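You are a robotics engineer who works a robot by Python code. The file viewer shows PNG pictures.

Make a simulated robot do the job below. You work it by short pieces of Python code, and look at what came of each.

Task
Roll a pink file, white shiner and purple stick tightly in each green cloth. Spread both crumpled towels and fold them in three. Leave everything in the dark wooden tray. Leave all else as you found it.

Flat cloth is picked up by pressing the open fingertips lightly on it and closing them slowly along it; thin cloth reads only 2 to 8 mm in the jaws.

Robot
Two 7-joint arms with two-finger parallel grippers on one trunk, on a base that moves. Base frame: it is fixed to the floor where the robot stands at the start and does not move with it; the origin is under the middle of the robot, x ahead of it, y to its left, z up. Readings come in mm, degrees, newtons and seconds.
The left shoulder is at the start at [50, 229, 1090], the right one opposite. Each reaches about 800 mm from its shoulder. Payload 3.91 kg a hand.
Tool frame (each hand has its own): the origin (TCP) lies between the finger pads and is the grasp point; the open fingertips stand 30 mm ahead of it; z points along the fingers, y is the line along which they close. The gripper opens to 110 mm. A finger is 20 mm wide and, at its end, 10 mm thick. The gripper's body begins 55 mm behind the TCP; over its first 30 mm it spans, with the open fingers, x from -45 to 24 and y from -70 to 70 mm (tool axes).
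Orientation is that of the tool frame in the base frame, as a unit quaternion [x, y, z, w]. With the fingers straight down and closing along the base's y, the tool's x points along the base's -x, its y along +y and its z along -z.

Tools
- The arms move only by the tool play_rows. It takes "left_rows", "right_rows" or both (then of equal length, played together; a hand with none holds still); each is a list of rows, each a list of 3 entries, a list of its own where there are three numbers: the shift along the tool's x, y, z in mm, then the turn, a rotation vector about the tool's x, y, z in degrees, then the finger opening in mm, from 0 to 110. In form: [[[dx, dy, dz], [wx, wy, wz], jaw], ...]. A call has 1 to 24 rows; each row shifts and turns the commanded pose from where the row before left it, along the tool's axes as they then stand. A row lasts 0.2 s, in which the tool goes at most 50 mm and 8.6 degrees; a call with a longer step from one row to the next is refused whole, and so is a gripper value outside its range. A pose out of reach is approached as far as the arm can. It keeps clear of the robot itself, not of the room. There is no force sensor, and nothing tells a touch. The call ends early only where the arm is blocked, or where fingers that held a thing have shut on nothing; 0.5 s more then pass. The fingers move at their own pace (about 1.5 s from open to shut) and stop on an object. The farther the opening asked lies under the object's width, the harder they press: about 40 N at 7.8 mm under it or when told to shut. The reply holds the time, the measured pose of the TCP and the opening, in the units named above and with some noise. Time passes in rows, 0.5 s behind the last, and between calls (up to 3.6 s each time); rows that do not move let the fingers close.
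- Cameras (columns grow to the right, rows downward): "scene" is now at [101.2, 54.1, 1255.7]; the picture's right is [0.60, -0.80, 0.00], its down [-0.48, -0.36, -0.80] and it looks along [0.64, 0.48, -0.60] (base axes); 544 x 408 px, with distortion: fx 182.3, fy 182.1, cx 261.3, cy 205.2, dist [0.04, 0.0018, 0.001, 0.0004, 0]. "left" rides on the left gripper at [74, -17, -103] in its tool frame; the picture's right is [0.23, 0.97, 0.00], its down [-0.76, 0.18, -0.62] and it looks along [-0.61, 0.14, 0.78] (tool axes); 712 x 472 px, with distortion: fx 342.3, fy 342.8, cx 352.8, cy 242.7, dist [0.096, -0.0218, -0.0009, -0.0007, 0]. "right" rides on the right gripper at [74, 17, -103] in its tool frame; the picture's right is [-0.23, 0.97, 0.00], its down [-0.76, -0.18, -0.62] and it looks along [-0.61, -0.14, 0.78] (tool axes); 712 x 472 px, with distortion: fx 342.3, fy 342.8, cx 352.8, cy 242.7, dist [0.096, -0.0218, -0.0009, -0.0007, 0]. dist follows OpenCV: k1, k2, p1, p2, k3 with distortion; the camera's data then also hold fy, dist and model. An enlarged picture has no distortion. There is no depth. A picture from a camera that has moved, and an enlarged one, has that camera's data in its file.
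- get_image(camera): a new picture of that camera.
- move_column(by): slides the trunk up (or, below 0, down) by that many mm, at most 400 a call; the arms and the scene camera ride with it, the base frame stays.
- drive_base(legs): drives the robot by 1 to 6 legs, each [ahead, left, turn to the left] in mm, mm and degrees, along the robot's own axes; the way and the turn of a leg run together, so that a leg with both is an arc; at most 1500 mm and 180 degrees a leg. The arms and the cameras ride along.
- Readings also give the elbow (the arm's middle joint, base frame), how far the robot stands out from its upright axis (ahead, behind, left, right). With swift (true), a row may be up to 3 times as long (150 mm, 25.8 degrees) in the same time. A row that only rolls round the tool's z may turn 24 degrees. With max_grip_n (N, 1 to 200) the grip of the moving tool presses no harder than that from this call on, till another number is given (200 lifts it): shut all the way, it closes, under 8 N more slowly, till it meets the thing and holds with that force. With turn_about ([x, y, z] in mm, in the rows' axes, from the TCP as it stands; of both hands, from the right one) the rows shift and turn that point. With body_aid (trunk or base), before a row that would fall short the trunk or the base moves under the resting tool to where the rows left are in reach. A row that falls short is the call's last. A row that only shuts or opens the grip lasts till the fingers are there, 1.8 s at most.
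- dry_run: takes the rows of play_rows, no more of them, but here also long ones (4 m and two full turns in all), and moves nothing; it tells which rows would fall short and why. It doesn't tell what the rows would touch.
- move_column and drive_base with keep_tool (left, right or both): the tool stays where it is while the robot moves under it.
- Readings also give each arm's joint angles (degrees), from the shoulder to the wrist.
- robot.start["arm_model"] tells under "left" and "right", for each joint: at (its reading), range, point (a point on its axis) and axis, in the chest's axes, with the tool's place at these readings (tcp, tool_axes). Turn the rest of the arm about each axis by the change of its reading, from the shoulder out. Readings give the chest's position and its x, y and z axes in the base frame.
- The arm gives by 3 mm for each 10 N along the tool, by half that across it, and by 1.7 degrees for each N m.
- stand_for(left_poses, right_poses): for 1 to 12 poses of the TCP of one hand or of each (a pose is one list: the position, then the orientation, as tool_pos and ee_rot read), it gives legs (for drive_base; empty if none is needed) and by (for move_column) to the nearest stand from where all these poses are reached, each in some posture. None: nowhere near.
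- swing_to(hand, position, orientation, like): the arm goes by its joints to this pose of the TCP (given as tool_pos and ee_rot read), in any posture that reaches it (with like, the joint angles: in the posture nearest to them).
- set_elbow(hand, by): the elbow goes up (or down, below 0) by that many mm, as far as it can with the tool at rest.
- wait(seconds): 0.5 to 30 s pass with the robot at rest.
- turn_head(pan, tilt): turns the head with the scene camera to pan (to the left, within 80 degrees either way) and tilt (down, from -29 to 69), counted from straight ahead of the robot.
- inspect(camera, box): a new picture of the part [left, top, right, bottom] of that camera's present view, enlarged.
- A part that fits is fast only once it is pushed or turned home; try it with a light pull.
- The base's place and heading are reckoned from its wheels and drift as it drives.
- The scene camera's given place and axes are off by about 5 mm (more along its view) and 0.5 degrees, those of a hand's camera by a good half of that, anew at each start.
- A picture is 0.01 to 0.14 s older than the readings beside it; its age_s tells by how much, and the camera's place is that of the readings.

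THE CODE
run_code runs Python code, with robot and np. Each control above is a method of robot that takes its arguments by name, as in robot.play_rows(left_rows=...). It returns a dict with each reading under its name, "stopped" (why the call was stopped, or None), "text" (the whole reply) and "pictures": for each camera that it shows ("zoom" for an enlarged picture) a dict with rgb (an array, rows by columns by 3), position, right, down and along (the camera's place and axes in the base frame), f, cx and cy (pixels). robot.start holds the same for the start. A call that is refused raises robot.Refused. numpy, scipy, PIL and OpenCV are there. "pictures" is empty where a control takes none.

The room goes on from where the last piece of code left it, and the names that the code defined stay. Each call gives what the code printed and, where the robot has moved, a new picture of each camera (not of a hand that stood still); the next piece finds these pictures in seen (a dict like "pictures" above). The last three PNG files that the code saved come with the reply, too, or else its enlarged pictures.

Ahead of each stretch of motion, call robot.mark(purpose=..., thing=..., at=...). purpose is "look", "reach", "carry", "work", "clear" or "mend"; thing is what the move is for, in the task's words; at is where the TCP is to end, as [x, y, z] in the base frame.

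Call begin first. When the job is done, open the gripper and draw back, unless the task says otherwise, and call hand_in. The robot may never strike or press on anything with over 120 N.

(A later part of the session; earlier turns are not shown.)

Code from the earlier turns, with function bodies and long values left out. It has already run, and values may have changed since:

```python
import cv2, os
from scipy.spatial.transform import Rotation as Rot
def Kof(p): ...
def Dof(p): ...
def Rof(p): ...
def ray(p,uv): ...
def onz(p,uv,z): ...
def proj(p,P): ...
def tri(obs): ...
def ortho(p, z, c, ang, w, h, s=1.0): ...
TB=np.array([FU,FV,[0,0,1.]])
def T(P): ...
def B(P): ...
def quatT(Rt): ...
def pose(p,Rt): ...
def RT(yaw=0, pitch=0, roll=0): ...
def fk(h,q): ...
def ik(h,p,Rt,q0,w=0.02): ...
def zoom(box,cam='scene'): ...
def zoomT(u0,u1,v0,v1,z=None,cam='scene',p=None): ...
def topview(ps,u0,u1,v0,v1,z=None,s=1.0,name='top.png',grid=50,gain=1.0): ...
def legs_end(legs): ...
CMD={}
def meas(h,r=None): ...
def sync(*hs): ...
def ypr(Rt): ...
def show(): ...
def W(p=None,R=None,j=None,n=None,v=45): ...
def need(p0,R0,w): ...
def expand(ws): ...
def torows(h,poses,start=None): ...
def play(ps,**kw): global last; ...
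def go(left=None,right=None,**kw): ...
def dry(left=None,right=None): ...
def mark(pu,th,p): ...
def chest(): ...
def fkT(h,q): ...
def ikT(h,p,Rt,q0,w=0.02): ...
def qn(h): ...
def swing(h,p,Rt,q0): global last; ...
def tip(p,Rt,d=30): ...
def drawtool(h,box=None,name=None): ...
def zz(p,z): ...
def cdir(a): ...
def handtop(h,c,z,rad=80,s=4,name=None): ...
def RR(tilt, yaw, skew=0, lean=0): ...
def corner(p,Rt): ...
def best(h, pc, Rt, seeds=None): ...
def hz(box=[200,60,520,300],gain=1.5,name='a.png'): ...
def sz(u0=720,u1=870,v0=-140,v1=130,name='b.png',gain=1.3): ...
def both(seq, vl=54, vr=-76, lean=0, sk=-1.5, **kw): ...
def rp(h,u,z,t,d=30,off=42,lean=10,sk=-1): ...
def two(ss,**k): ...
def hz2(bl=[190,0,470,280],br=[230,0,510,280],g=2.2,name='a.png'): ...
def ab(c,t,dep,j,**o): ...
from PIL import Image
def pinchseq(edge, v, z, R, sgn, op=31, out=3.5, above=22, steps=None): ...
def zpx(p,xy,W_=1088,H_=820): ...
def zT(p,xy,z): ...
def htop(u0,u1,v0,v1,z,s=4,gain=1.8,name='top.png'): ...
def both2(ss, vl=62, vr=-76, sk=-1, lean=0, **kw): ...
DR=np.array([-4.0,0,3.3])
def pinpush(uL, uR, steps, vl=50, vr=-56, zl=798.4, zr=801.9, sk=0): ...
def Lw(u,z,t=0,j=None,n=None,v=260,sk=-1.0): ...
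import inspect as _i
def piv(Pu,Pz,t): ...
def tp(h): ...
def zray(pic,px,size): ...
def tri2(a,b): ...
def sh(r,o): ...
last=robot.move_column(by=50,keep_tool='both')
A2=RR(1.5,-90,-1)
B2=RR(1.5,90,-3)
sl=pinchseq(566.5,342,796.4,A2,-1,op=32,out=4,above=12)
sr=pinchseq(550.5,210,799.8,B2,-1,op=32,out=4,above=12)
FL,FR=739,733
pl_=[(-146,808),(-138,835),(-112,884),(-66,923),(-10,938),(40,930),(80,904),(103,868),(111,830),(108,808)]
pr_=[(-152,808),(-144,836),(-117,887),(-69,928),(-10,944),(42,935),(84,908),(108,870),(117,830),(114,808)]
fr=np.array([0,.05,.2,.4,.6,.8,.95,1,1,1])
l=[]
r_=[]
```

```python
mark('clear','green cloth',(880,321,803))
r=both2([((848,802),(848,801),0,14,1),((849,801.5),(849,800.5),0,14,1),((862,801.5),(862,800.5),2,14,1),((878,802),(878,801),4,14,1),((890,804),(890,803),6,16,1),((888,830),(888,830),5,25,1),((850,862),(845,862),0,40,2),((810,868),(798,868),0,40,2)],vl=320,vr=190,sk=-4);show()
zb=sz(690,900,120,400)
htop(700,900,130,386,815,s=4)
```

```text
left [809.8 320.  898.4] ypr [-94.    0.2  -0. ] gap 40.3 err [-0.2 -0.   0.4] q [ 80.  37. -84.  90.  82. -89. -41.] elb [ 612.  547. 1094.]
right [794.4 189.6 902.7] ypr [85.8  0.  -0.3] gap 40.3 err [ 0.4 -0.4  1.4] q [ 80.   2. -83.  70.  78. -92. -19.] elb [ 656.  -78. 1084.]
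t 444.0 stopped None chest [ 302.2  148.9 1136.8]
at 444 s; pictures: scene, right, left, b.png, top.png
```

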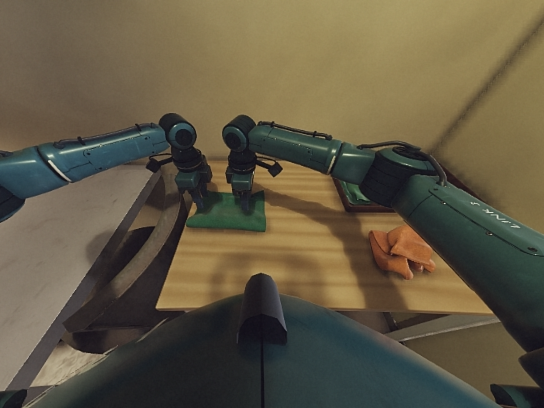

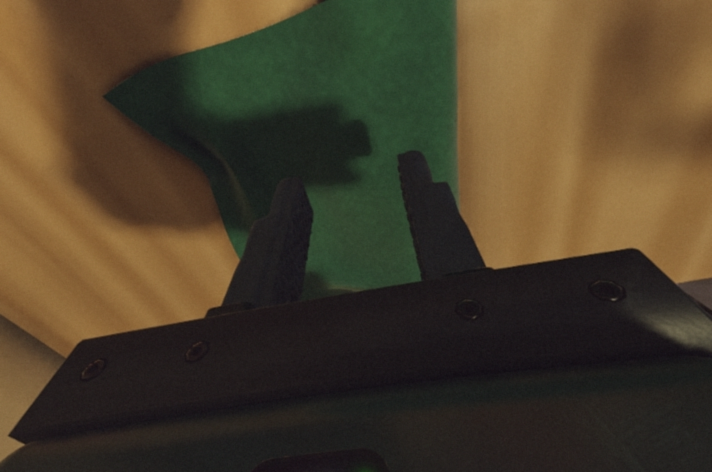

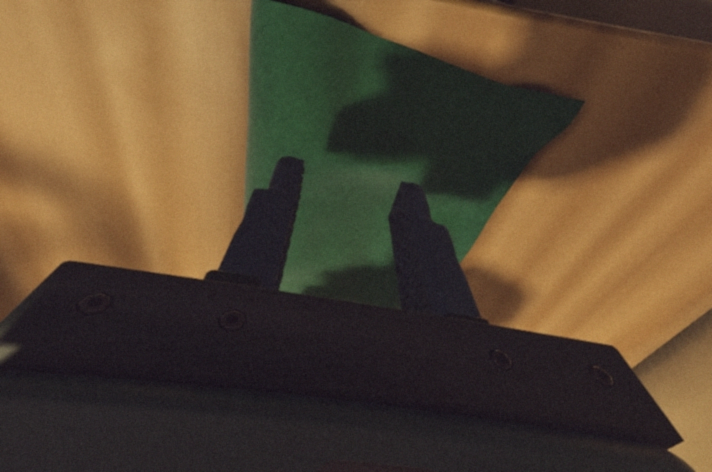

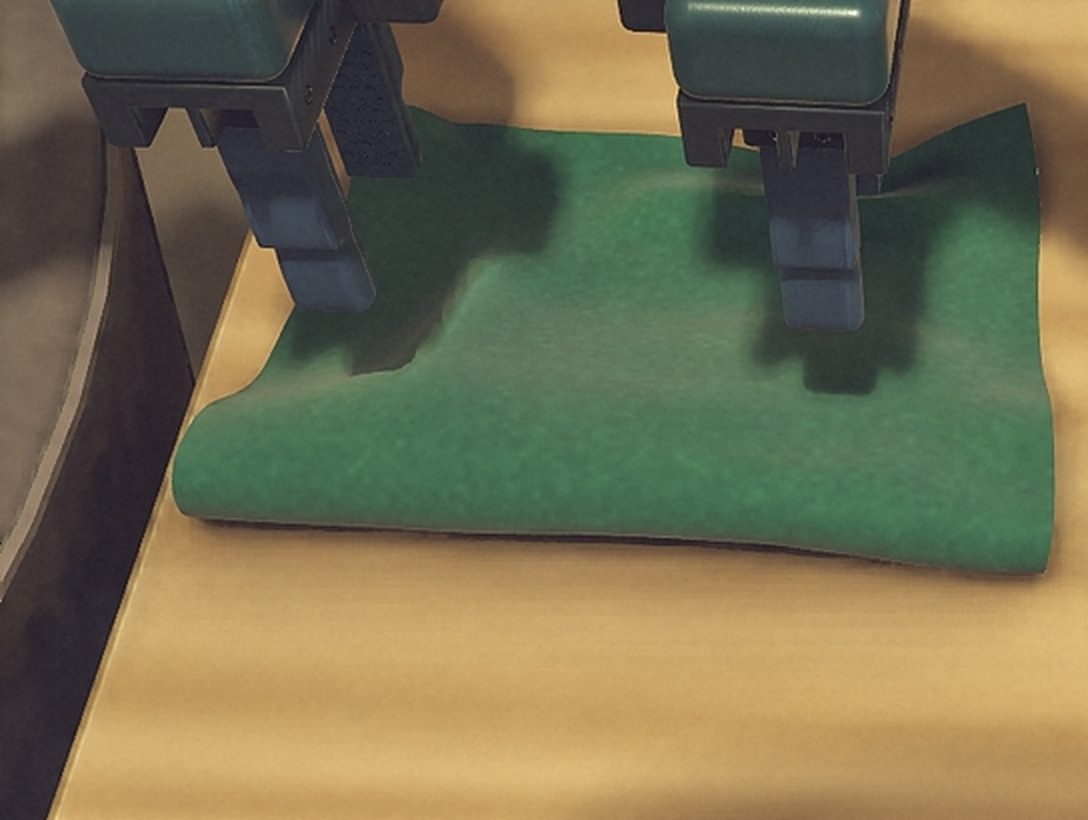

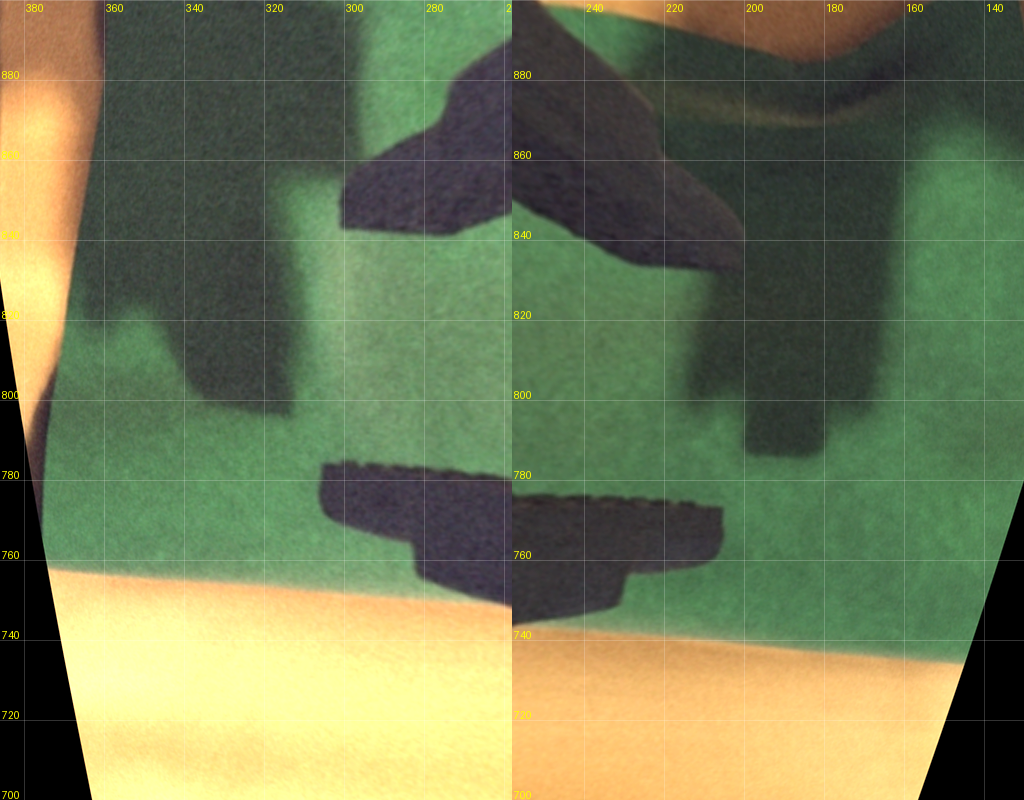

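```python
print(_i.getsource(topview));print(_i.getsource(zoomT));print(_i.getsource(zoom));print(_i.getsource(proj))
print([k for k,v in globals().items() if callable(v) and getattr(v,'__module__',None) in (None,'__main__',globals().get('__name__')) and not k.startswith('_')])
hz2([200,0,560,300],[140,0,500,300],g=2.0)
```

```text
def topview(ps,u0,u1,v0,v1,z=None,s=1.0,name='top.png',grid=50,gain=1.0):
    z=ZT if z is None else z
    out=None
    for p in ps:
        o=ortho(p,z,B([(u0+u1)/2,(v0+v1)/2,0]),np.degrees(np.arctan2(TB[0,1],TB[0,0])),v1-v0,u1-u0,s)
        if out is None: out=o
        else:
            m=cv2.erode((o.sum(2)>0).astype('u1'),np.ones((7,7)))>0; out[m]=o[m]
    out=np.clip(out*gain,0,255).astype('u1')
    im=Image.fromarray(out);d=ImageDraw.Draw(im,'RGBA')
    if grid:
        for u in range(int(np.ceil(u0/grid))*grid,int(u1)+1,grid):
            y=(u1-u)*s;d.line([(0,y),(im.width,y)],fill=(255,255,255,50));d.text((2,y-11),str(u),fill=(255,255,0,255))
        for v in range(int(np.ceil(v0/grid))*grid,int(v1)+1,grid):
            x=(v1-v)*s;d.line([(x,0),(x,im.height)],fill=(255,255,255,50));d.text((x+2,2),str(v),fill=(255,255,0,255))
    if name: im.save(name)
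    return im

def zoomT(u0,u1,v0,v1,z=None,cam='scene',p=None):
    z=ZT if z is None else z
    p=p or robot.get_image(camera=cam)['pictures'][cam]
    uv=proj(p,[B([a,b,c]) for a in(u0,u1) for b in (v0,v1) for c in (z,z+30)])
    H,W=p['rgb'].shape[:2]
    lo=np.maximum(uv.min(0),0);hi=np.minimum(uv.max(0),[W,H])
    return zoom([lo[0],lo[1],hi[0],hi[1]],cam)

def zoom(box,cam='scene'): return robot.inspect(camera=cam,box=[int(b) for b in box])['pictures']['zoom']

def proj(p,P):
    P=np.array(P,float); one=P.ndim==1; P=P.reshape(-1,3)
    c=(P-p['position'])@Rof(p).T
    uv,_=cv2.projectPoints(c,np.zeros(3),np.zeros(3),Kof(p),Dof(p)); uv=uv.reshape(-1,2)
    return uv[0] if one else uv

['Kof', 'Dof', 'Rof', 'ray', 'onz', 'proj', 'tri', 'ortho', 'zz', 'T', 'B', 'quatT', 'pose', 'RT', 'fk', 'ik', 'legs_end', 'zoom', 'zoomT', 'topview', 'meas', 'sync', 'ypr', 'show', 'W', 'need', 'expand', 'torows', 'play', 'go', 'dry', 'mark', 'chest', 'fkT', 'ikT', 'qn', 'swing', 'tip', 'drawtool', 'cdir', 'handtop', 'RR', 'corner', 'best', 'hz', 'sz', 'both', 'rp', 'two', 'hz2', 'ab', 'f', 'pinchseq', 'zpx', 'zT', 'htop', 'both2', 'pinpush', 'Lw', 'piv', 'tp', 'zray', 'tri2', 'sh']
at 444 s; pictures: a.png
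```

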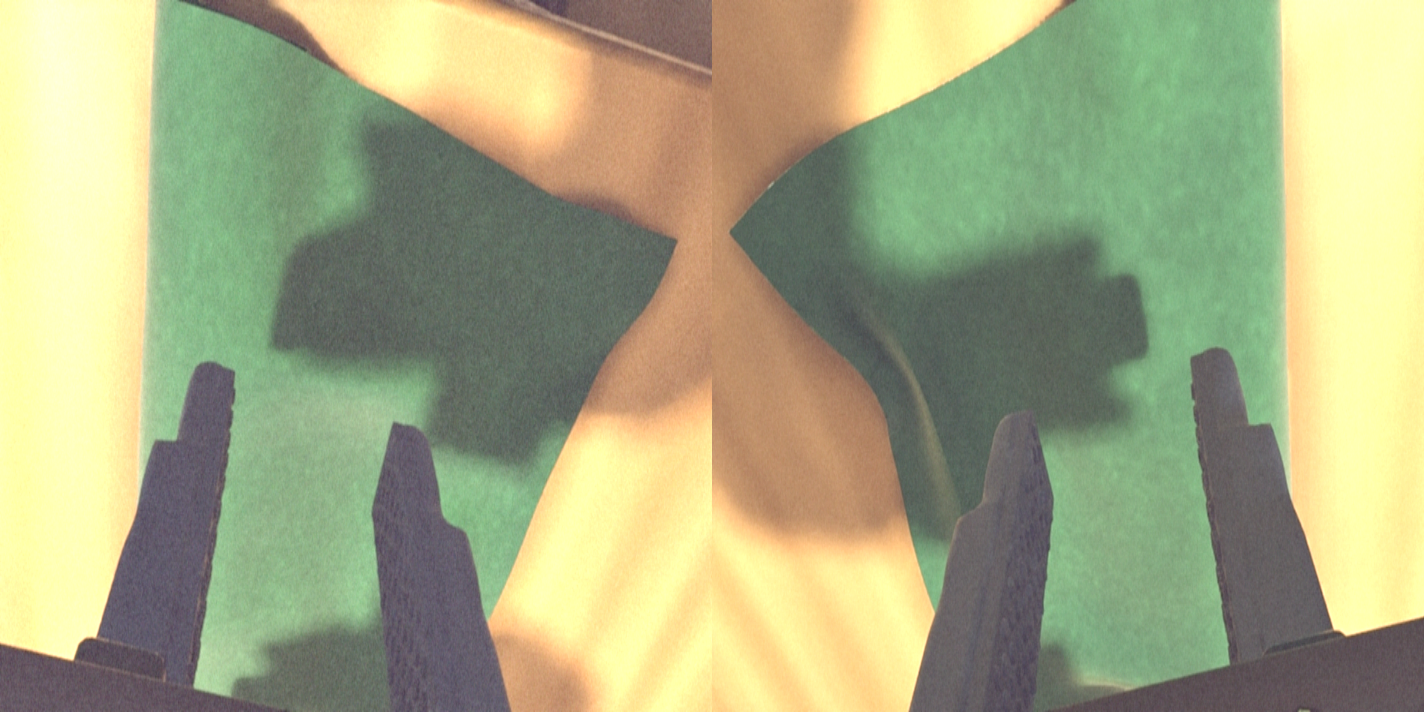

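```python
from scipy import ndimage as ndi
def avgzoom(cam,u0,u1,v0,v1,n=6):
    p=robot.get_image(camera=cam)['pictures'][cam]
    ps=[zoomT(u0,u1,v0,v1,cam=cam,p=p) for _ in range(n)]
    q=dict(ps[0]);q['rgb']=np.mean([x['rgb'].astype('f4') for x in ps],0)
    for k in('position','right','down','along'): q[k]=np.mean([x[k] for x in ps],0)
    return q
def samp(p,U,V,z,off=(0,0,0)):
    P=np.stack([U+off[0],V+off[1],np.zeros_like(U)+z+off[2]],-1).reshape(-1,3)@TB  # table->base (origin shared)
    c=(P-p['position'])@Rof(p).T
    x=(c[:,0]/c[:,2]*p['f']+p['cx']).reshape(U.shape).astype('f4');y=(c[:,1]/c[:,2]*p['f']+p['cy']).reshape(U.shape).astype('f4')
    return cv2.remap(p['rgb'].astype('f4'),x,y,cv2.INTER_LINEAR,borderValue=0)
def hp(im,s1=1.2,s2=5):
    g=np.log(im[...,1]+4);a=cv2.GaussianBlur(g,(0,0),s1)-cv2.GaussianBlur(g,(0,0),s2)
    return np.clip(a,-.05,.05)
def ncc(a,b,s=7):
    G=lambda x:cv2.GaussianBlur(x,(0,0),s)
    return G(a*b)/np.sqrt(G(a*a)*G(b*b)+1e-12)
print(B([100,0,0]),np.array([100,0,0])@TB)
ps=avgzoom('scene',730,920,125,390);pl=avgzoom('left',730,920,230,390);pr=avgzoom('right',730,920,125,290)
U,V=np.meshgrid(np.arange(930,720,-1.),np.arange(400,110,-1.),indexing='ij')
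ims=[samp(p,U,V,812) for p in(ps,pl,pr)]
out=np.vstack([np.hstack([np.clip(i*2,0,255) for i in ims]),np.hstack([np.repeat((hp(i)*2500+128)[...,None],3,2) for i in ims])])
Image.fromarray(out.astype('u1')).resize((out.shape[1]*2,out.shape[0]*2)).save('a.png')
```

```text
[81.9 57.4  0. ] [81.9 57.4  0. ]
at 444 s; pictures: a.png
```

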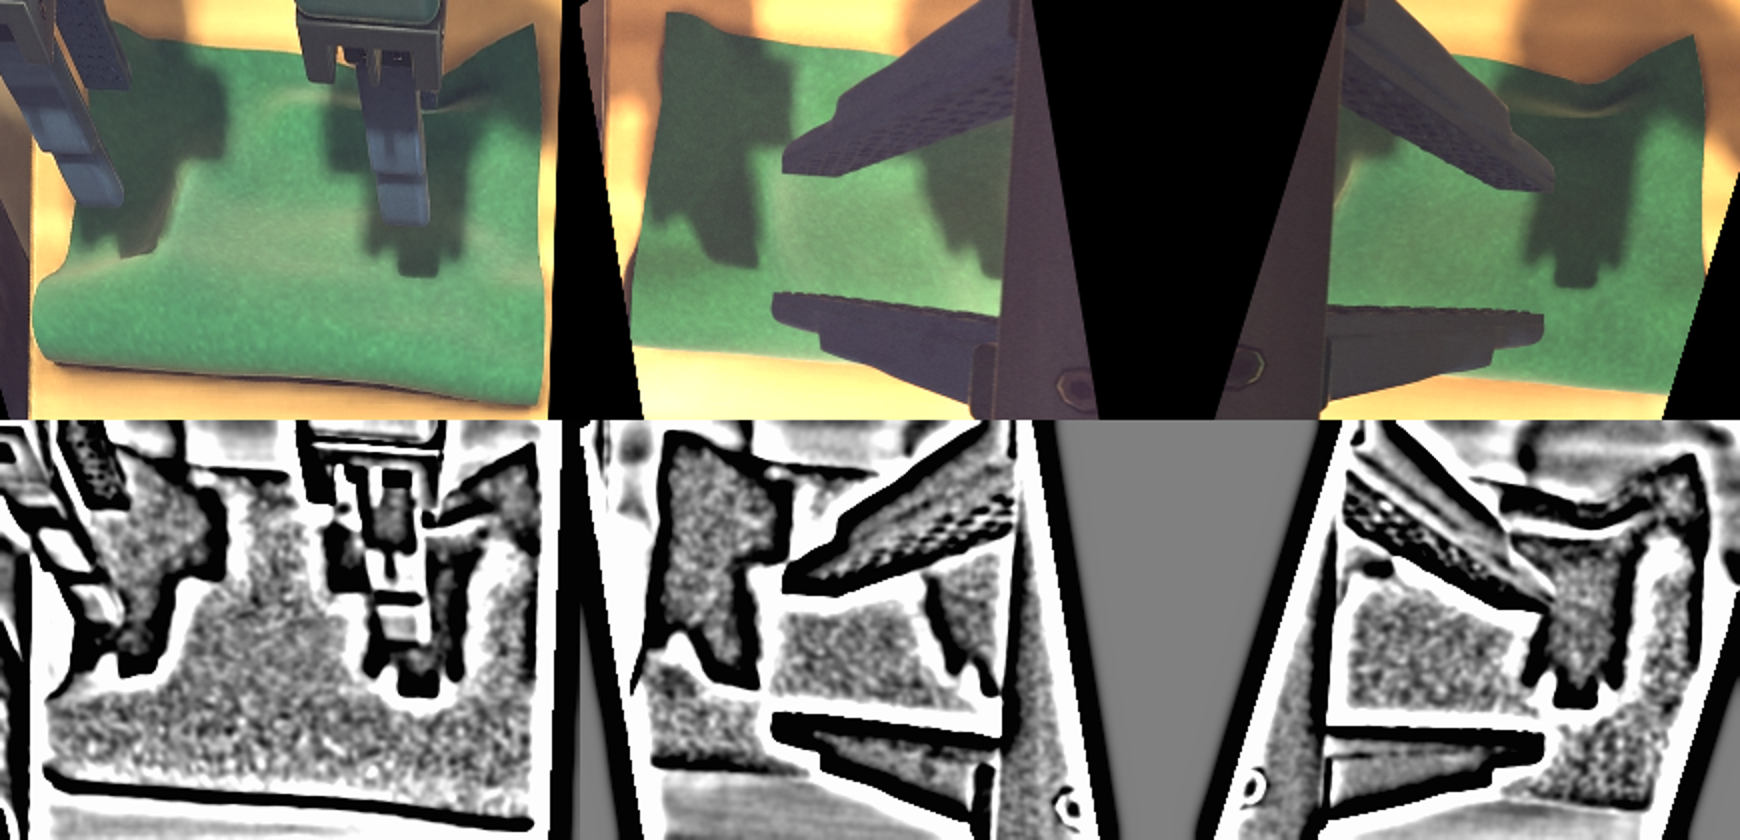

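```python
def feat(im):
    g=np.log(im[...,1]+4);m=(im[...,1]>1.25*im[...,0])&(im[...,1]>1.15*im[...,2])
    gs=cv2.GaussianBlur(g,(0,0),1.5);gm=np.hypot(cv2.Sobel(gs,cv2.CV_32F,1,0)/8,cv2.Sobel(gs,cv2.CV_32F,0,1)/8)
    m&=gm<0.03;m=cv2.erode(m.astype('u1'),np.ones((3,3))).astype('f4')
    G=lambda x,s:cv2.GaussianBlur(x,(0,0),s)
    a=G(g*m,.8)/(G(m,.8)+1e-6)-G(g*m,2.5)/(G(m,2.5)+1e-6)
    return np.clip(a,-.03,.03)*m,m
def sweep(pa,pb,offa,offb,U,V,zs=np.arange(796,842,1.),s=(7,4)):
    G=lambda x:cv2.GaussianBlur(x,(0,0),s[0],sigmaY=s[1]);C=[]
    for z in zs:
        a,ma=feat(samp(pa,U,V,z,offa));b,mb=feat(samp(pb,U,V,z,offb));m=ma*mb
        C.append(G(a*b)/np.sqrt(G(a*a*m)*G(b*b*m)+1e-10)*np.clip(G(m)*2,0,1))
    return np.array(C),zs
best_={}
for nm,pb,offb in(('l',pl,(0,0,0)),('r',pr,(-4,0,3.3))):
    sc=[]
    for dv in np.arange(-6,6.1,1):
        C,zs=sweep(ps,pb,(-3,dv,0),offb,U,V);sc.append((np.mean(np.sort(C.max(0).ravel())[-8000:]).round(3),dv))
    print(nm,sc);best_[nm]=max(sc)[1]
import matplotlib;matplotlib.use('Agg');import matplotlib.pyplot as plt
```

```text
l [(np.float32(0.296), np.float64(-6.0)), (np.float32(0.317), np.float64(-5.0)), (np.float32(0.341), np.float64(-4.0)), (np.float32(0.366), np.float64(-3.0)), (np.float32(0.371), np.float64(-2.0)), (np.float32(0.353), np.float64(-1.0)), (np.float32(0.33), np.float64(0.0)), (np.float32(0.335), np.float64(1.0)), (np.float32(0.366), np.float64(2.0)), (np.float32(0.373), np.float64(3.0)), (np.float32(0.334), np.float64(4.0)), (np.float32(0.299), np.float64(5.0)), (np.float32(0.286), np.float64(6.0))]
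r [(np.float32(0.291), np.float64(-6.0)), (np.float32(0.305), np.float64(-5.0)), (np.float32(0.3), np.float64(-4.0)), (np.float32(0.283), np.float64(-3.0)), (np.float32(0.286), np.float64(-2.0)), (np.float32(0.296), np.float64(-1.0)), (np.float32(0.338), np.float64(0.0)), (np.float32(0.518), np.float64(1.0)), (np.float32(0.616), np.float64(2.0)), (np.float32(0.533), np.float64(3.0)), (np.float32(0.444), np.float64(4.0)), (np.float32(0.445), np.float64(5.0)), (np.float32(0.412), np.float64(6.0))]
Traceback (most recent call last):
  File "code173", line 20, in <module>
    import matplotlib;matplotlib.use('Agg');import matplotlib.pyplot as plt
    ^^^^^^^^^^^^^^^^^
ModuleNotFoundError: No module named 'matplotlib'
at 444 s; pictures: none, as the robot has not moved
```

```python
def prof(C,zs,vs,us,thr=.35):
    print('u   '+' '.join('%4d'%u for u in us))
    for v in vs:
        j=int(np.argmin(abs(V[0]-v)));row=[]
        for u in us:
            i=int(np.argmin(abs(U[:,0]-u)));k=C[:,i,j].argmax()
            row.append('%4d'%(zs[k]-800) if C[k,i,j]>thr else '   .')
        print('%3d '%v+' '.join(row))
C,zs=sweep(ps,pr,(-3,2,0),(-4,0,3.3),U,V,s=(7,2.5))
us=list(range(745,885,5))
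prof(C,zs,range(290,135,-12),us)
for dv in(-2,3):
    C,zs=sweep(ps,pl,(-3,dv,0),(0,0,0),U,V,s=(7,2.5));print(dv)
    prof(C,zs,range(362,230,-12),us)
```

```text
u    745  750  755  760  765  770  775  780  785  790  795  800  805  810  815  820  825  830  835  840  845  850  855  860  865  870  875  880
290    .    .    .    .    .    .    .    .    .    .    0   28   27    .   30   29    .    .    .    .   12    5    3    .    .    .    .    .
278    .    .    .    .    .    .    .    .   23    .    3    .    .    .    .    .    .    .    .    .   19    .    .    .    .    .    .    .
266    .    .    .    .    .    .    .    .   23    .    .    .    8   -3    .    .    .    .   35   34    .   18    .    .    .    .    .    .
254    .    .    .    .    .    .    .    .    .    .    .    .    .    .   18   16    .   12    .    .    .    .    .    .    .    .    .    .
242    .    .    .    .    .    .    .    .    .    .    .   40    .    .    .    1    .    5    .    .    .    .    .    .    .    .    .    .
230    .    .    .    .    .    .    .    .   32    .    .    .    .    .    1    1    .    .    5    .    .    .    .    .    .    .    .    .
218    .   23   25    .    .    .    .    .   -4   20   20    .    .    .    .    .    .    .    .    .    .    .    .    .    .    .    .    .
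206    .   24   25   25    1    .    .   21   21   20    .    .    .    .    .    .    .    .    .    .    .    .    .    .    .    .    .    .
194    .   24   24   24   22   21   21   20   20    .    .    .    .    .    .    .    .    .    .    .    .    .    .    .    .    .    .    .
182   20   22   23   23   22   21   20   19   18   -3    .    .    .    .    .    .    .    .    .    .    .    .    .    .    .    .    .    .
170   20   21   21   21   20   20   18   17   17   16   15   -1    .    .    .    .    .    .    .    .    .    .    .    .    .    .    .    .
158   19   20   20   19   18   18   17   17   17   15   15   13   11   10    8    7    6    4    5    5    5    4    5    4    .    .    .    .
146   17   19   19   18   18   18   18   18   17   15   14   12    9    8    6    5    5    4    5    5    5    5    5    5    6    .    .    .
-2
u    745  750  755  760  765  770  775  780  785  790  795  800  805  810  815  820  825  830  835  840  845  850  855  860  865  870  875  880
362    .    .    .    .    .    .   31   20    .    .    .    .    .    .    .    .    .    .    .    .    .    .    .    .    .    .    .    .
350    .    .    .    .    .    .    9   11    .    .    .    .    .    .    .    .    .    .    .    .    .    .    .    .    .    .    .    .
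338    .    .    .    .    .    .    .   33    .    .    .    .    .    .    .    .    .    .    .    .    .    .    .    .    .    .    .    .
326    .    .    .    .    .    .   39   -4    .   14    .    .    .    .    .    .    .    .    .    .    .    .    .    .    .    .    .    .
314    .    .    .    .    .    9   11   12    .    .    .    .    .    .    .    .    .    .    .    .    .    .    .    .    .    .    .    .
302    .    .    .    .    .    .    .   -2    .    .    .    .   29   29   28    .    .    .    .    .    .    .    .    .    .    .    .    .
290    .    .    .   18    .    .    .    .    .   40    .    .    .    .    .    .   34    8    .    .    .    .    .    .    .    .    .    .
278    .    .    .    .    .    .    .    .    .   40   40   32    .    .   14    .   34    7    5    4    .    .    .    .    .    .    5    5
266    .    .    .    .    .    .    .    .   -3   23   22   17   15   15    .    .    8    7    5    4    .    .    .    .    .    .    .    .
254    .    .    .    .    .    .    .    .   23   23    .   18   15   14   13    .    8    6    4    4    3    .    .    .    .    .    .    .
242    .    .    .    .    .    .    .    .   23   30   20   18   16   14   13   11    .    5    4    3    3    .    .    .    .    .    .    .
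3
u    745  750  755  760  765  770  775  780  785  790  795  800  805  810  815  820  825  830  835  840  845  850  855  860  865  870  875  880
362    .    .    .    .   22   22   23   22   21    .    .    .    .    .    .    .    .    .    .    .    .    .    .    .    .    .    .    .
350    .    .    .   21   22   23   24   23   22    0    0    .    .    .    .    .    .    .    .    .    .    .    .    .    .    .    .    .
338    .    .    .   21   22   25   25   25   26    0   -1   -2    .    .    .    .    .    .    .    .    .    .    .    .    .    .    .    .
326    .    .    .   22   24   25   26   26   26    .    .    .    .    .    .    .    .    .    .    .    .    .    .    .    .    .    .    .
314    .    .    .   21   25   25   27   27   26    .    .    .    .    .    .    .    .    .    .    .    .    .    .    .    .    .    .    .
302    .    .    .   22   25   -3    .    .    1    .    .    4   29   12    .    .   26    .    .    .    .    .    .    .    .    .    .    .
290    .    .    .    .    .    .    .    .    .    .    .    .    3    .    .   40    .    .   22    .    .    .    .    .    .    .    .    .
278    .    .    .    .    .    .    .    .    .   16   -2    1    .    .   -3   -3    .    .   22    .    .    .    .    .    .    .    .   -3
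266    .    .    .    .    .    .    .    .    5   31   -2    .    .    .    3   -3   -4    .   -4    2    .    .    .    .    .    .    .    .
254    .    .    .    .    .    .    .    .   39    .   -1    .    .   41   19   19    .    .    .    .    .    .    .    .    .    .    .    .
242    .    .    .    .    .    .    .    .    .    .   21    .    .    .   21   19   18    .    .    .    .    .    .    .    .    .    .    .
at 444 s; pictures: none, as the robot has not moved
```

```python
def wood(p,us,vs,z,off):
    Uu,Vv=np.meshgrid(us,vs,indexing='ij');im=samp(p,Uu*1.,Vv*1.,z,off);ok=(im[...,0]>im[...,1]*1.05)&(im[...,0]>40)
    g=np.log(im[...,0]+4);return g,ok
pS=avgzoom('scene',640,760,150,380,4);pL=avgzoom('left',660,760,250,380,4);pR=avgzoom('right',660,750,150,270,4)
def cal(pa,pb,offb,us,vs):
    res=[]
    for du in np.arange(-8,5,.5):
        a,oa=wood(pa,us,vs,798.6,(du,2,0));b,ob=wood(pb,us,vs,798.6,offb);m=cv2.erode((oa&ob).astype('u1'),np.ones((9,5)))>0
        f=lambda x:cv2.GaussianBlur(x,(0,0),3,sigmaY=.7)-cv2.GaussianBlur(x,(0,0),3,sigmaY=3)
        a,b=f(a)[m],f(b)[m];res.append((round(float(np.corrcoef(a,b)[0,1]),2),float(du)))
    return sorted(res)[-4:],int(m.sum())
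print(cal(pS,pL,(0,0,0),np.arange(735,670,-1.),np.arange(350,280,-1.)))
print(cal(pS,pR,(-4,0,3.3),np.arange(725,670,-1.),np.arange(240,170,-1.)))
Uu,Vv=np.meshgrid(np.arange(780,650,-1.),np.arange(390,140,-1.),indexing='ij')
Image.fromarray(np.hstack([np.clip(samp(p,Uu,Vv,798.6,o)*1.2,0,255) for p,o in((pS,(-3,2,0)),(pL,(0,0,0)),(pR,(-4,0,3.3)))]).astype('u1')).resize((1500,260)).save('a.png')
```

```text
([(0.88, -4.0), (0.91, -4.5), (0.92, -5.5), (0.92, -5.0)], 4550)
([(0.91, -2.0), (0.92, -3.5), (0.93, -3.0), (0.93, -2.5)], 3850)
at 444 s; pictures: a.png
```

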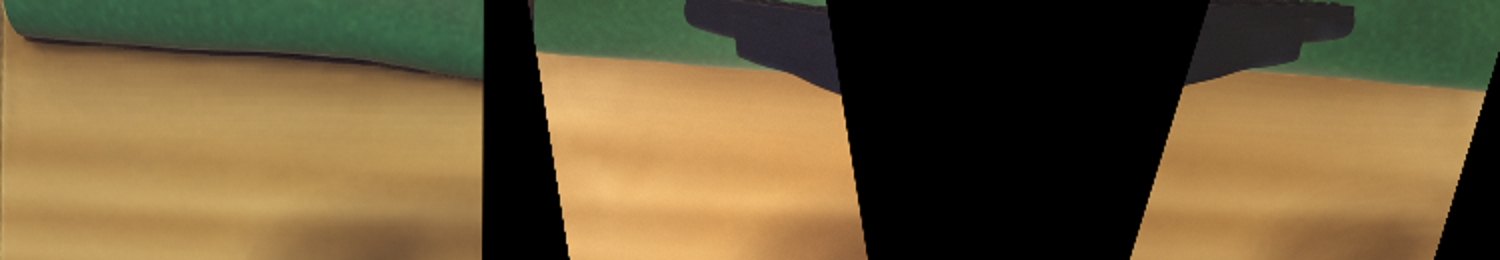

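```python
def sweep2(pa,pb,du,offb,dvs,s=(7,2.5)):
    Cs=[sweep(pa,pb,(du,dv,0),offb,U,V,s=s)[0] for dv in dvs];return np.max(Cs,0),np.arange(796,842,1.),np.argmax(np.max(Cs,1),0)
us=list(range(745,885,5))
C,zs,k=sweep2(ps,pr,-5.2,(-6.4,0,3.3),np.arange(-1,6.1,1));prof(C,zs,range(266,135,-12),us,.5)
C,zs,k=sweep2(ps,pl,-5.2,(0,0,0),np.arange(-3,6.1,1));prof(C,zs,range(362,230,-12),us,.5)
```

```text
u    745  750  755  760  765  770  775  780  785  790  795  800  805  810  815  820  825  830  835  840  845  850  855  860  865  870  875  880
266    .    .    .    .    .    .    .    .    .    .   23   20   10    .   15   12    9    8    6    5    5    5    6    .    .    .    .    .
254    .    .    .    .    .    .    .    .    .    .    .   19   17   16   14   12    9    8    6    5    4    4    .    .    .    .    .    .
242    .    .    .    .    .    .    .    .    .   23    .   19   17   16   14    .   34    8    6    5    .    .    .    .    .    .    .    .
230    .    .    .    .    .    .    .    .    .   23   21   20   17   16   14   13    .    .    5    .    .    .    .    .    .    .    .    .
218    .    .   25   25    .    .    .    .   -4   22   21   20   18    .    .    .    .    .    .    .    .    .    .    .    .    .    .    .
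206    .    .   25   25    .    .   -4    .   21   21   20    .    .    .    .    .    .    .    .    .    .    .    .    .    .    .    .    .
194    .   21   24   24   23   23   21   21   21    .    .    .    .    .    .    .    .    .    .    .    .    .    .    .    .    .    .    .
182    .   21   22   23   22   21   20   19   18   -2    .    .    .    .    .    .    .    .    .    .    .    .    .    .    .    .    .    .
170    .   20   21   21   20   20   18   17   17   16   15    0    .    .    .    .    .    .    .    .    .    .    .    .    .    .    .    .
158    .   19   20   19   18   18   17   17   17   16   15   13   12   10    .    7    6    5    4    4    4    4    5    4    .    .    .    .
146    .   17   18   18   18   18   17   17   17   16   14    .   10    8    7    5    5    4    4    4    5    5    5    5    6    .    .    .
u    745  750  755  760  765  770  775  780  785  790  795  800  805  810  815  820  825  830  835  840  845  850  855  860  865  870  875  880
362    .    .    .    .   24   24   25   25   -3    .    .    .    .    .    .    .    .    .    .    .    .    .    .    .    .    .    .    .
350    .    .    .    .   25   26   26   26    .    .    .    .    .   -3    .    .    .    .    .    .    .    .    .    .    .    .    .    .
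338    .    .    .    .   25   27   27   28   28    2    2    1    .    .    .    .    .    .    .    .    .    .    .    .    .    .    .    .
326    .    .    .   25   26   27   28   30   29    .    .    .    .    .    .    .    .    .    .    .    .    .    .    .    .    .    .    .
314    .    .    .   24   28   29    .    .    .    6    .    .    .    .    .    .    .    .    .    .    .    .    .    .    .    .    .    .
302    .    .    .   26    9    .    .    .    .    .    .   16    .   19    .    .    .    .    .    .    .    .    .    .    .    .    .    .
290    .    .    .    .    .    .    .    .    .    .    .   41   40   18   17   41    .   10   24    .    .    .    .    .    .    .    .    .
278    .    .    .    .    .    .    .    .    .   38   24   21   29    .   16    0   11    9    7    .    .    .    .    .    .    .    .    .
266    .    .    .    .    .    .    .    .    .   25   24   20   12    .    1    .   10    .    7    6    .    .    .    .    .    .    .    .
254    .    .    .    .    .    .    .    .   38    .    .    .    .    .    .    .    .    .    .    .    .    .    .    .    .    .    .    .
242    .    .    .    .    .    .    .    .   25    .    .    .    .   24    .    .    .    .    .    .    .    .    .    .    .    .    .    .
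at 444 s; pictures: none, as the robot has not moved
```

```python
print(robot.start['arm_model']['left'])
def RA(yaw,roll):
    # hand rolled about its own x (the roll's axis), then yawed
    return RT(yaw,0)@Rot.from_euler('x',roll,degrees=True).as_matrix()
print(RA(-180,-90).round(2));print(RA(0,-90).round(2))
```

```text
{'at': [13.4, 111.05, 0.31, 108.52, 113.7, -96.77, 17.67], 'range': [[-66.0, 170.0], [-23.0, 147.0], [-147.0, 147.0], [2.0, 144.0], [-164.0, 164.0], [-115.0, 115.0], [-172.0, 172.0]], 'point': [[50.0, 164.6, 0.0], [50.0, 229.0, 0.0], [42.3, 315.8, 32.5], [43.6, 518.3, 113.0], [139.2, 507.3, 132.1], [332.5, 446.5, 155.2], [332.4, 447.0, 100.2]], 'axis': [[0.0, -1.0, 0.0], [0.9728, 0.0, 0.2318], [0.0832, -0.9333, -0.3494], [0.2215, 0.3591, -0.9066], [-0.9477, 0.2982, -0.1134], [-0.2993, -0.9541, -0.0077], [0.002, -0.0087, 1.0]], 'slides': [False, False, False, False, False, False, False], 'tcp': [332.2, 448.2, -34.8], 'tool_axes': [[-1.0, -0.0044, 0.002], [-0.0044, 1.0, 0.0087], [-0.002, 0.0087, -1.0]]}
[[ 1.  0.  0.]
 [ 0. -0. -1.]
 [ 0.  1. -0.]]
[[-1.  0.  0.]
 [ 0.  0.  1.]
 [ 0.  1. -0.]]
at 444 s; pictures: none, as the robot has not moved
```

```python
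def iktrack(h,ws,q0=None):
    q=np.array(last[h+'_joint angles']) if q0 is None else q0
    cur=CMD[h]
    for w in ws:
        p1,R1,n=need(cur[0],cur[1],w);rv=Rot.from_matrix(cur[1].T@R1).as_rotvec()
        for k in range(1,n+1):
            res=ikT(h,cur[0]+(p1-cur[0])*k/n,cur[1]@Rot.from_rotvec(rv*k/n).as_matrix(),q);q=res[0] if isinstance(res,tuple) else res
        print(h,np.round(p1),np.round(q),res[1:] if isinstance(res,tuple) else '');cur=(p1,R1)
    return q
Ag=RA(-94.6,0)
H=np.array([740,110,930.])  # bundle centre at the handover
Ah=RA(-180,-90);Bh=RA(0,-90)
wl=[W(tip([770.8,272,835],Ag),Ag),W(tip([770.8,272,802],Ag),Ag),W(tip([770.8,265,900],RA(-105,0)),RA(-105,0)),W(tip([760,190,925],RA(-145,-35)),RA(-145,-35)),W(tip(H+[14,-14,0],Ah),Ah)]
wr=[W(tip([780,60,900],RA(60,-10)),RA(60,-10)),W(tip([740,-20,920],RA(25,-50)),RA(25,-50)),W(tip(H+[-14,-90,0],Bh),Bh),W(tip(H+[-14,14,0],Bh),Bh)]
dry(left=wl);dry(right=wr)
iktrack('left',wl);iktrack('right',wr);
```

```text
left hand would fall short: row 4, 5 (row 4: the arm would meet the other arm; short by 57.0 mm and 46.0 degrees; another posture of the arm reaches the last pose; with body_aid the robot looks for a place from which the rows are in reach)
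every row is in reach
left [771. 272. 865.] [ 76.  34. -87.  96.  78. -87. -31.] (np.float64(0.001374962020978534),)
left [771. 272. 832.] [ 73.  33. -88.  94.  76. -84. -32.] (np.float64(0.0006022384764686506),)
left [771. 265. 930.] [ 83.  33. -83.  98.  84. -93. -40.] (np.float64(0.000901377270502086),)
left [750. 204. 950.] [ 76.  44. -80. 119.  69. -62. -68.] (np.float64(0.001640733563057473),)
left [754. 126. 930.] [  34.   28.  -48.   92.  127.  -48. -172.] (np.float64(0.005836820471934333),)
right [785.  57. 930.] [ 78.  25. -76.  84.  88. -98.  -2.] (np.float64(0.0012055297606420072),)
right [750. -41. 939.] [ 61.  49. -60.  85. 120. -90.   7.] (np.float64(0.001037777319724296),)
right [726. -10. 930.] [ 29.  53. -45.  94. 151. -63.  -7.] (np.float64(0.002211641369970821),)
right [726.  94. 930.] [ 34.  43. -52.  98. 143. -49.  -1.] (np.float64(0.0013753587649818547),)
at 444 s; pictures: scene
```

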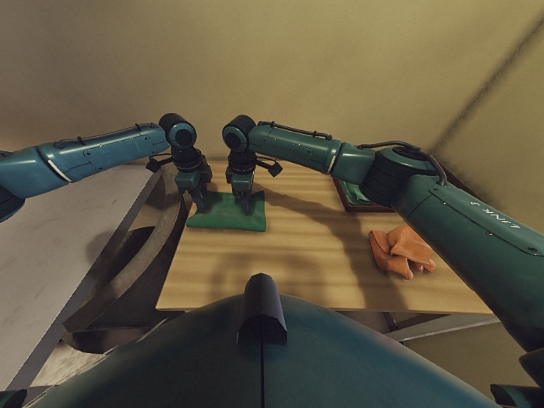

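```python
def hand_pts(H,ya,dA=14,dB=14):
    Ah=RA(ya,-90);Bh=RA(ya+180,-90);ax=Ah[:,0];z=Ah[:,2]
    return Ah,Bh,H+dA*ax+14*z,H-dB*ax-14*z
for ya in(-155,-145):
    H=np.array([720,130,930.])
    Ah,Bh,pA,pB=hand_pts(H,ya)
    wl=[W(tip([770.8,272,835],Ag),Ag),W(tip([770.8,272,802],Ag),Ag),W(tip([768,265,900],RA(-100,0)),RA(-100,0)),W(tip([750,200,925],RA(-130,-40)),RA(-130,-40)),W(tip(pA,Ah),Ah),W()]
    wr=[W(tip([790,100,885],RA(75,-10)),RA(75,-10)),W(tip([780,40,900],RA(60,-30)),RA(60,-30)),W(tip([770,20,915],RA(45,-60)),RA(45,-60)),W(tip(pB-115*Bh[:,2],Bh),Bh),W(tip(pB-95*Bh[:,2],Bh),Bh),W(tip(pB,Bh),Bh)]
    dry(left=wl,right=wr)
    iktrack('left',wl[2:5]);iktrack('right',wr[2:]);
```

```text
every row is in reach
left [768. 265. 930.] [ 83.  33. -83.  99.  84. -93. -35.] (np.float64(0.0008746854102758742),)
left [735. 212. 948.] [ 75.  46. -83. 128.  51. -64. -42.] (np.float64(0.0022267907574866396),)
left [726. 150. 930.] [ 35.  45. -67. 115.   9.   3. -49.] (np.float64(0.003922591086980161),)
right [788.   2. 930.] [  67.   25.  -62.   51.  120. -112.  -13.] (np.float64(0.0008661706300327488),)
right [763.   5. 930.] [ 48.  33. -49.  63. 143. -98.  -5.] (np.float64(0.001982448533358038),)
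right [754.  23. 930.] [ 46.  33. -49.  67. 143. -94.  -4.] (np.float64(0.0015862418111007826),)
right [714. 110. 930.] [ 42.  30. -52.  81. 139. -79.   1.] (np.float64(0.001532854584376614),)
every row is in reach
left [768. 265. 930.] [ 83.  33. -83.  99.  84. -93. -35.] (np.float64(0.0008746854102758742),)
left [735. 212. 948.] [ 75.  46. -83. 128.  51. -64. -42.] (np.float64(0.0022267907574866396),)
left [722. 151. 930.] [ 24.  41. -58. 120. -15.  -9. -33.] (np.float64(0.007472111124096436),)
right [788.   2. 930.] [  67.   25.  -62.   51.  120. -112.  -13.] (np.float64(0.0008661706300327488),)
right [784.  15. 930.] [  57.   22.  -52.   42.  139. -113.   -9.] (np.float64(0.0007277546418485456),)
right [772.  31. 930.] [  54.   23.  -52.   49.  140. -109.   -7.] (np.float64(0.0034133535621409423),)
right [718. 109. 930.] [ 47.  24. -53.  71. 139. -92.  -1.] (np.float64(0.002207232740122884),)
at 444 s; pictures: scene
```

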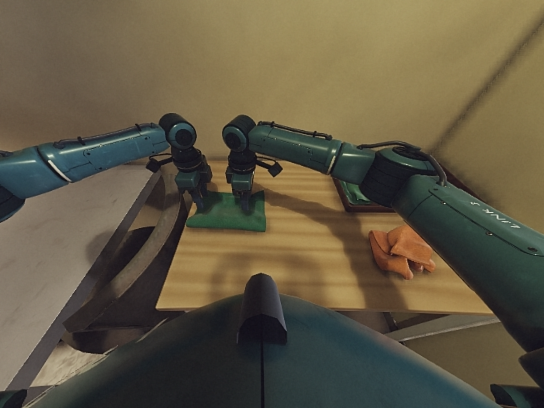

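```python
for ya,H in((-165,[770,140,930.]),(-170,[770,140,930.]),(-160,[790,160,930.])):
    H=np.array(H);print(ya,H)
    Ah,Bh,pA,pB=hand_pts(H,ya)
    wl=[W(tip([770.8,272,835],Ag),Ag),W(tip([770.8,272,802],Ag),Ag),W(tip([770,265,900],RA(-105,0)),RA(-105,0)),W(tip([775,210,925],RA(-150,-35)),RA(-150,-35)),W(tip(pA,Ah),Ah),W()]
    wr=[W(tip([780,100,885],RA(75,-10)),RA(75,-10)),W(tip([760,30,900],RA(55,-30)),RA(55,-30)),W(tip([760,10,915],RA(35,-60)),RA(35,-60)),W(tip(pB-125*Bh[:,2],Bh),Bh),W(tip(pB-95*Bh[:,2],Bh),Bh),W(tip(pB,Bh),Bh)]
    dry(left=wl,right=wr)
    iktrack('left',wl[2:5]);iktrack('right',wr[2:]);
```

```text
-165 [770. 140. 930.]
every row is in reach
left [770. 265. 930.] [ 83.  33. -84.  98.  84. -93. -40.] (np.float64(0.00048298352963434466),)
left [766. 225. 950.] [ 75.  47. -78. 115.  76. -60. -82.] (np.float64(0.002375976286926386),)
left [779. 159. 930.] [  28.   33.  -44.   98.  122.  -34. -167.] (np.float64(0.009280237665524375),)
right [775. -11. 930.] [  62.   35.  -59.   65.  123. -102.   -4.] (np.float64(0.0007544130015292908),)
right [793.   0. 930.] [ 47.  34. -47.  62. 143. -90.  -5.] (np.float64(0.0010517452417771957),)
right [785.  29. 930.] [ 46.  33. -48.  66. 142. -85.  -3.] (np.float64(0.0019953670191341106),)
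right [761. 121. 930.] [ 43.  28. -51.  76. 138. -72.   0.] (np.float64(0.0012590678218155902),)
-170 [770. 140. 930.]
every row is in reach
left [770. 265. 930.] [ 83.  33. -84.  98.  84. -93. -40.] (np.float64(0.00048298352963434466),)
left [766. 225. 950.] [ 75.  47. -78. 115.  76. -60. -82.] (np.float64(0.002375976286926386),)
left [781. 158. 930.] [  31.   32.  -44.   94.  126.  -41. -170.] (np.float64(0.0062472513254744535),)
right [775. -11. 930.] [  62.   35.  -59.   65.  123. -102.   -4.] (np.float64(0.0007544130015292908),)
right [781.  -1. 930.] [ 42.  39. -46.  71. 144. -82.  -4.] (np.float64(0.0017980156680907757),)
right [775.  28. 930.] [ 41.  37. -46.  75. 143. -77.  -2.] (np.float64(0.0014900999025791743),)
right [759. 122. 930.] [ 41.  30. -51.  81. 138. -65.   1.] (np.float64(0.0010564431727329959),)
-160 [790. 160. 930.]
every row is in reach
left [770. 265. 930.] [ 83.  33. -84.  98.  84. -93. -40.] (np.float64(0.00048298352963434466),)
left [766. 225. 950.] [ 75.  47. -78. 115.  76. -60. -82.] (np.float64(0.002375976286926386),)
left [798. 180. 930.] [  27.   34.  -41.   98.  121.  -32. -167.] (np.float64(0.010392652606700777),)
right [775. -11. 930.] [  62.   35.  -59.   65.  123. -102.   -4.] (np.float64(0.0007544130015292908),)
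right [825.  23. 930.] [  56.   23.  -50.   42.  140. -100.   -8.] (np.float64(0.001895259474597715),)
right [815.  51. 930.] [ 53.  23. -50.  49. 140. -95.  -6.] (np.float64(0.003738451802854201),)
right [782. 140. 930.] [ 49.  20. -52.  63. 137. -80.  -1.] (np.float64(0.0017209582891449654),)
at 444 s; pictures: scene
```

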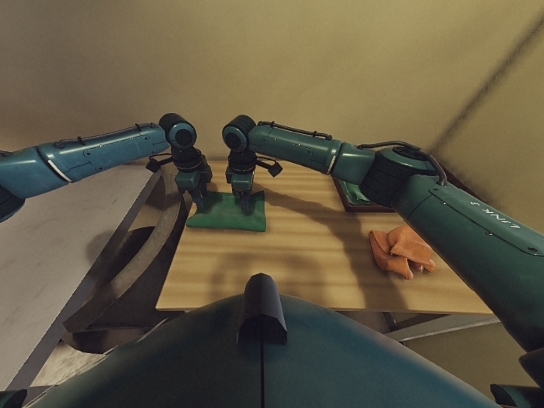

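```python
H=np.array([740,130,930.])
Ag=RA(85.4,0);Ah=RA(0,90);Bh=RA(0,-90)
pA=H+[14,-14,0];pB=H+[-14,14,0]
wl=[W(tip([800,312,868],RA(-40,0)),RA(-40,0),51),W(tip([782,290,862],RA(25,0)),RA(25,0),51),W(tip([770.8,272,840],Ag),Ag,51)]
wr=[W(tip([785,70,880],RA(60,-20)),RA(60,-20),56),W(tip([760,20,905],RA(30,-55)),RA(30,-55),56),W(tip(pB-[0,130,0],Bh),Bh,56)]
chkL=wl+[W(tip([770.8,272,802],Ag),Ag),W(tip([768,265,900],RA(75,0)),RA(75,0)),W(tip([760,205,925],RA(35,35)),RA(35,35)),W(tip(pA,Ah),Ah),W()]
chkR=wr+[W(),W(),W(),W(),W(tip(pB,Bh),Bh)]
dry(left=chkL,right=chkR);iktrack('left',chkL);
mark('reach','green cloth roll',(770.8,272,840))
```

```text
every row is in reach
left [800. 312. 898.] [ 78.  37. -82.  92.  81. -91.  15.] (np.float64(0.0014394725232028075),)
left [782. 290. 892.] [ 75.  35. -79.  96.  78. -93.  84.] (np.float64(0.001543381622134269),)
left [771. 272. 870.] [ 70.  33. -77.  97.  73. -94. 147.] (np.float64(0.0013704021410092426),)
left [771. 272. 832.] [ 66.  32. -79.  94.  70. -90. 146.] (np.float64(0.0007224509683119156),)
left [768. 265. 930.] [ 76.  32. -74.  99.  79. -99. 139.] (np.float64(0.0008074907070378166),)
left [750. 219. 950.] [ 67.  45. -70. 120.  68. -67. 107.] (np.float64(0.0018763049724779494),)
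left [754. 146. 930.] [ 31.  29. -42.  92. 125. -52.  10.] (np.float64(0.005289240527344893),)
left [754. 146. 930.] [ 31.  29. -42.  92. 125. -52.  10.] (np.float64(1.254407878496868e-06),)
at 444 s; pictures: scene
```

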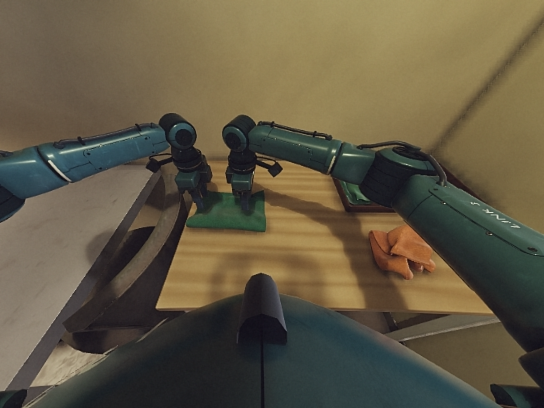

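```python
r=go(left=wl,right=wr);show()
zb=sz(690,900,120,400)
z1=zoomT(720,920,130,390,cam='right');Image.fromarray((255*np.clip(cv2.resize(z1['rgb'],None,fx=1.5,fy=1.5)/255.*1.6,0,1)**0.8).astype('u1')).save('a.png')
handtop('left',(790,250),815,rad=90,s=4.5,name='top.png');
```

```text
left [770.1 272.  869.7] ypr [85.3  0.1  0.1] gap 51.5 err [-0.7 -0.  -0.3] q [ 70.  33. -77.  97.  74. -94. 147.] elb [ 612.  527. 1047.]
right [725.2 -14.7 932. ] ypr [ 0.1 -0.1 89.7] gap 56.2 err [-0.8  1.3  2. ] q [ 26.  52. -39.  94. 147. -64.  -4.] elb [ 448. -319.  963.]
t 449.7 stopped None chest [ 302.2  148.9 1136.3]
at 450 s; pictures: scene, right, left, b.png, a.png, top.png
```

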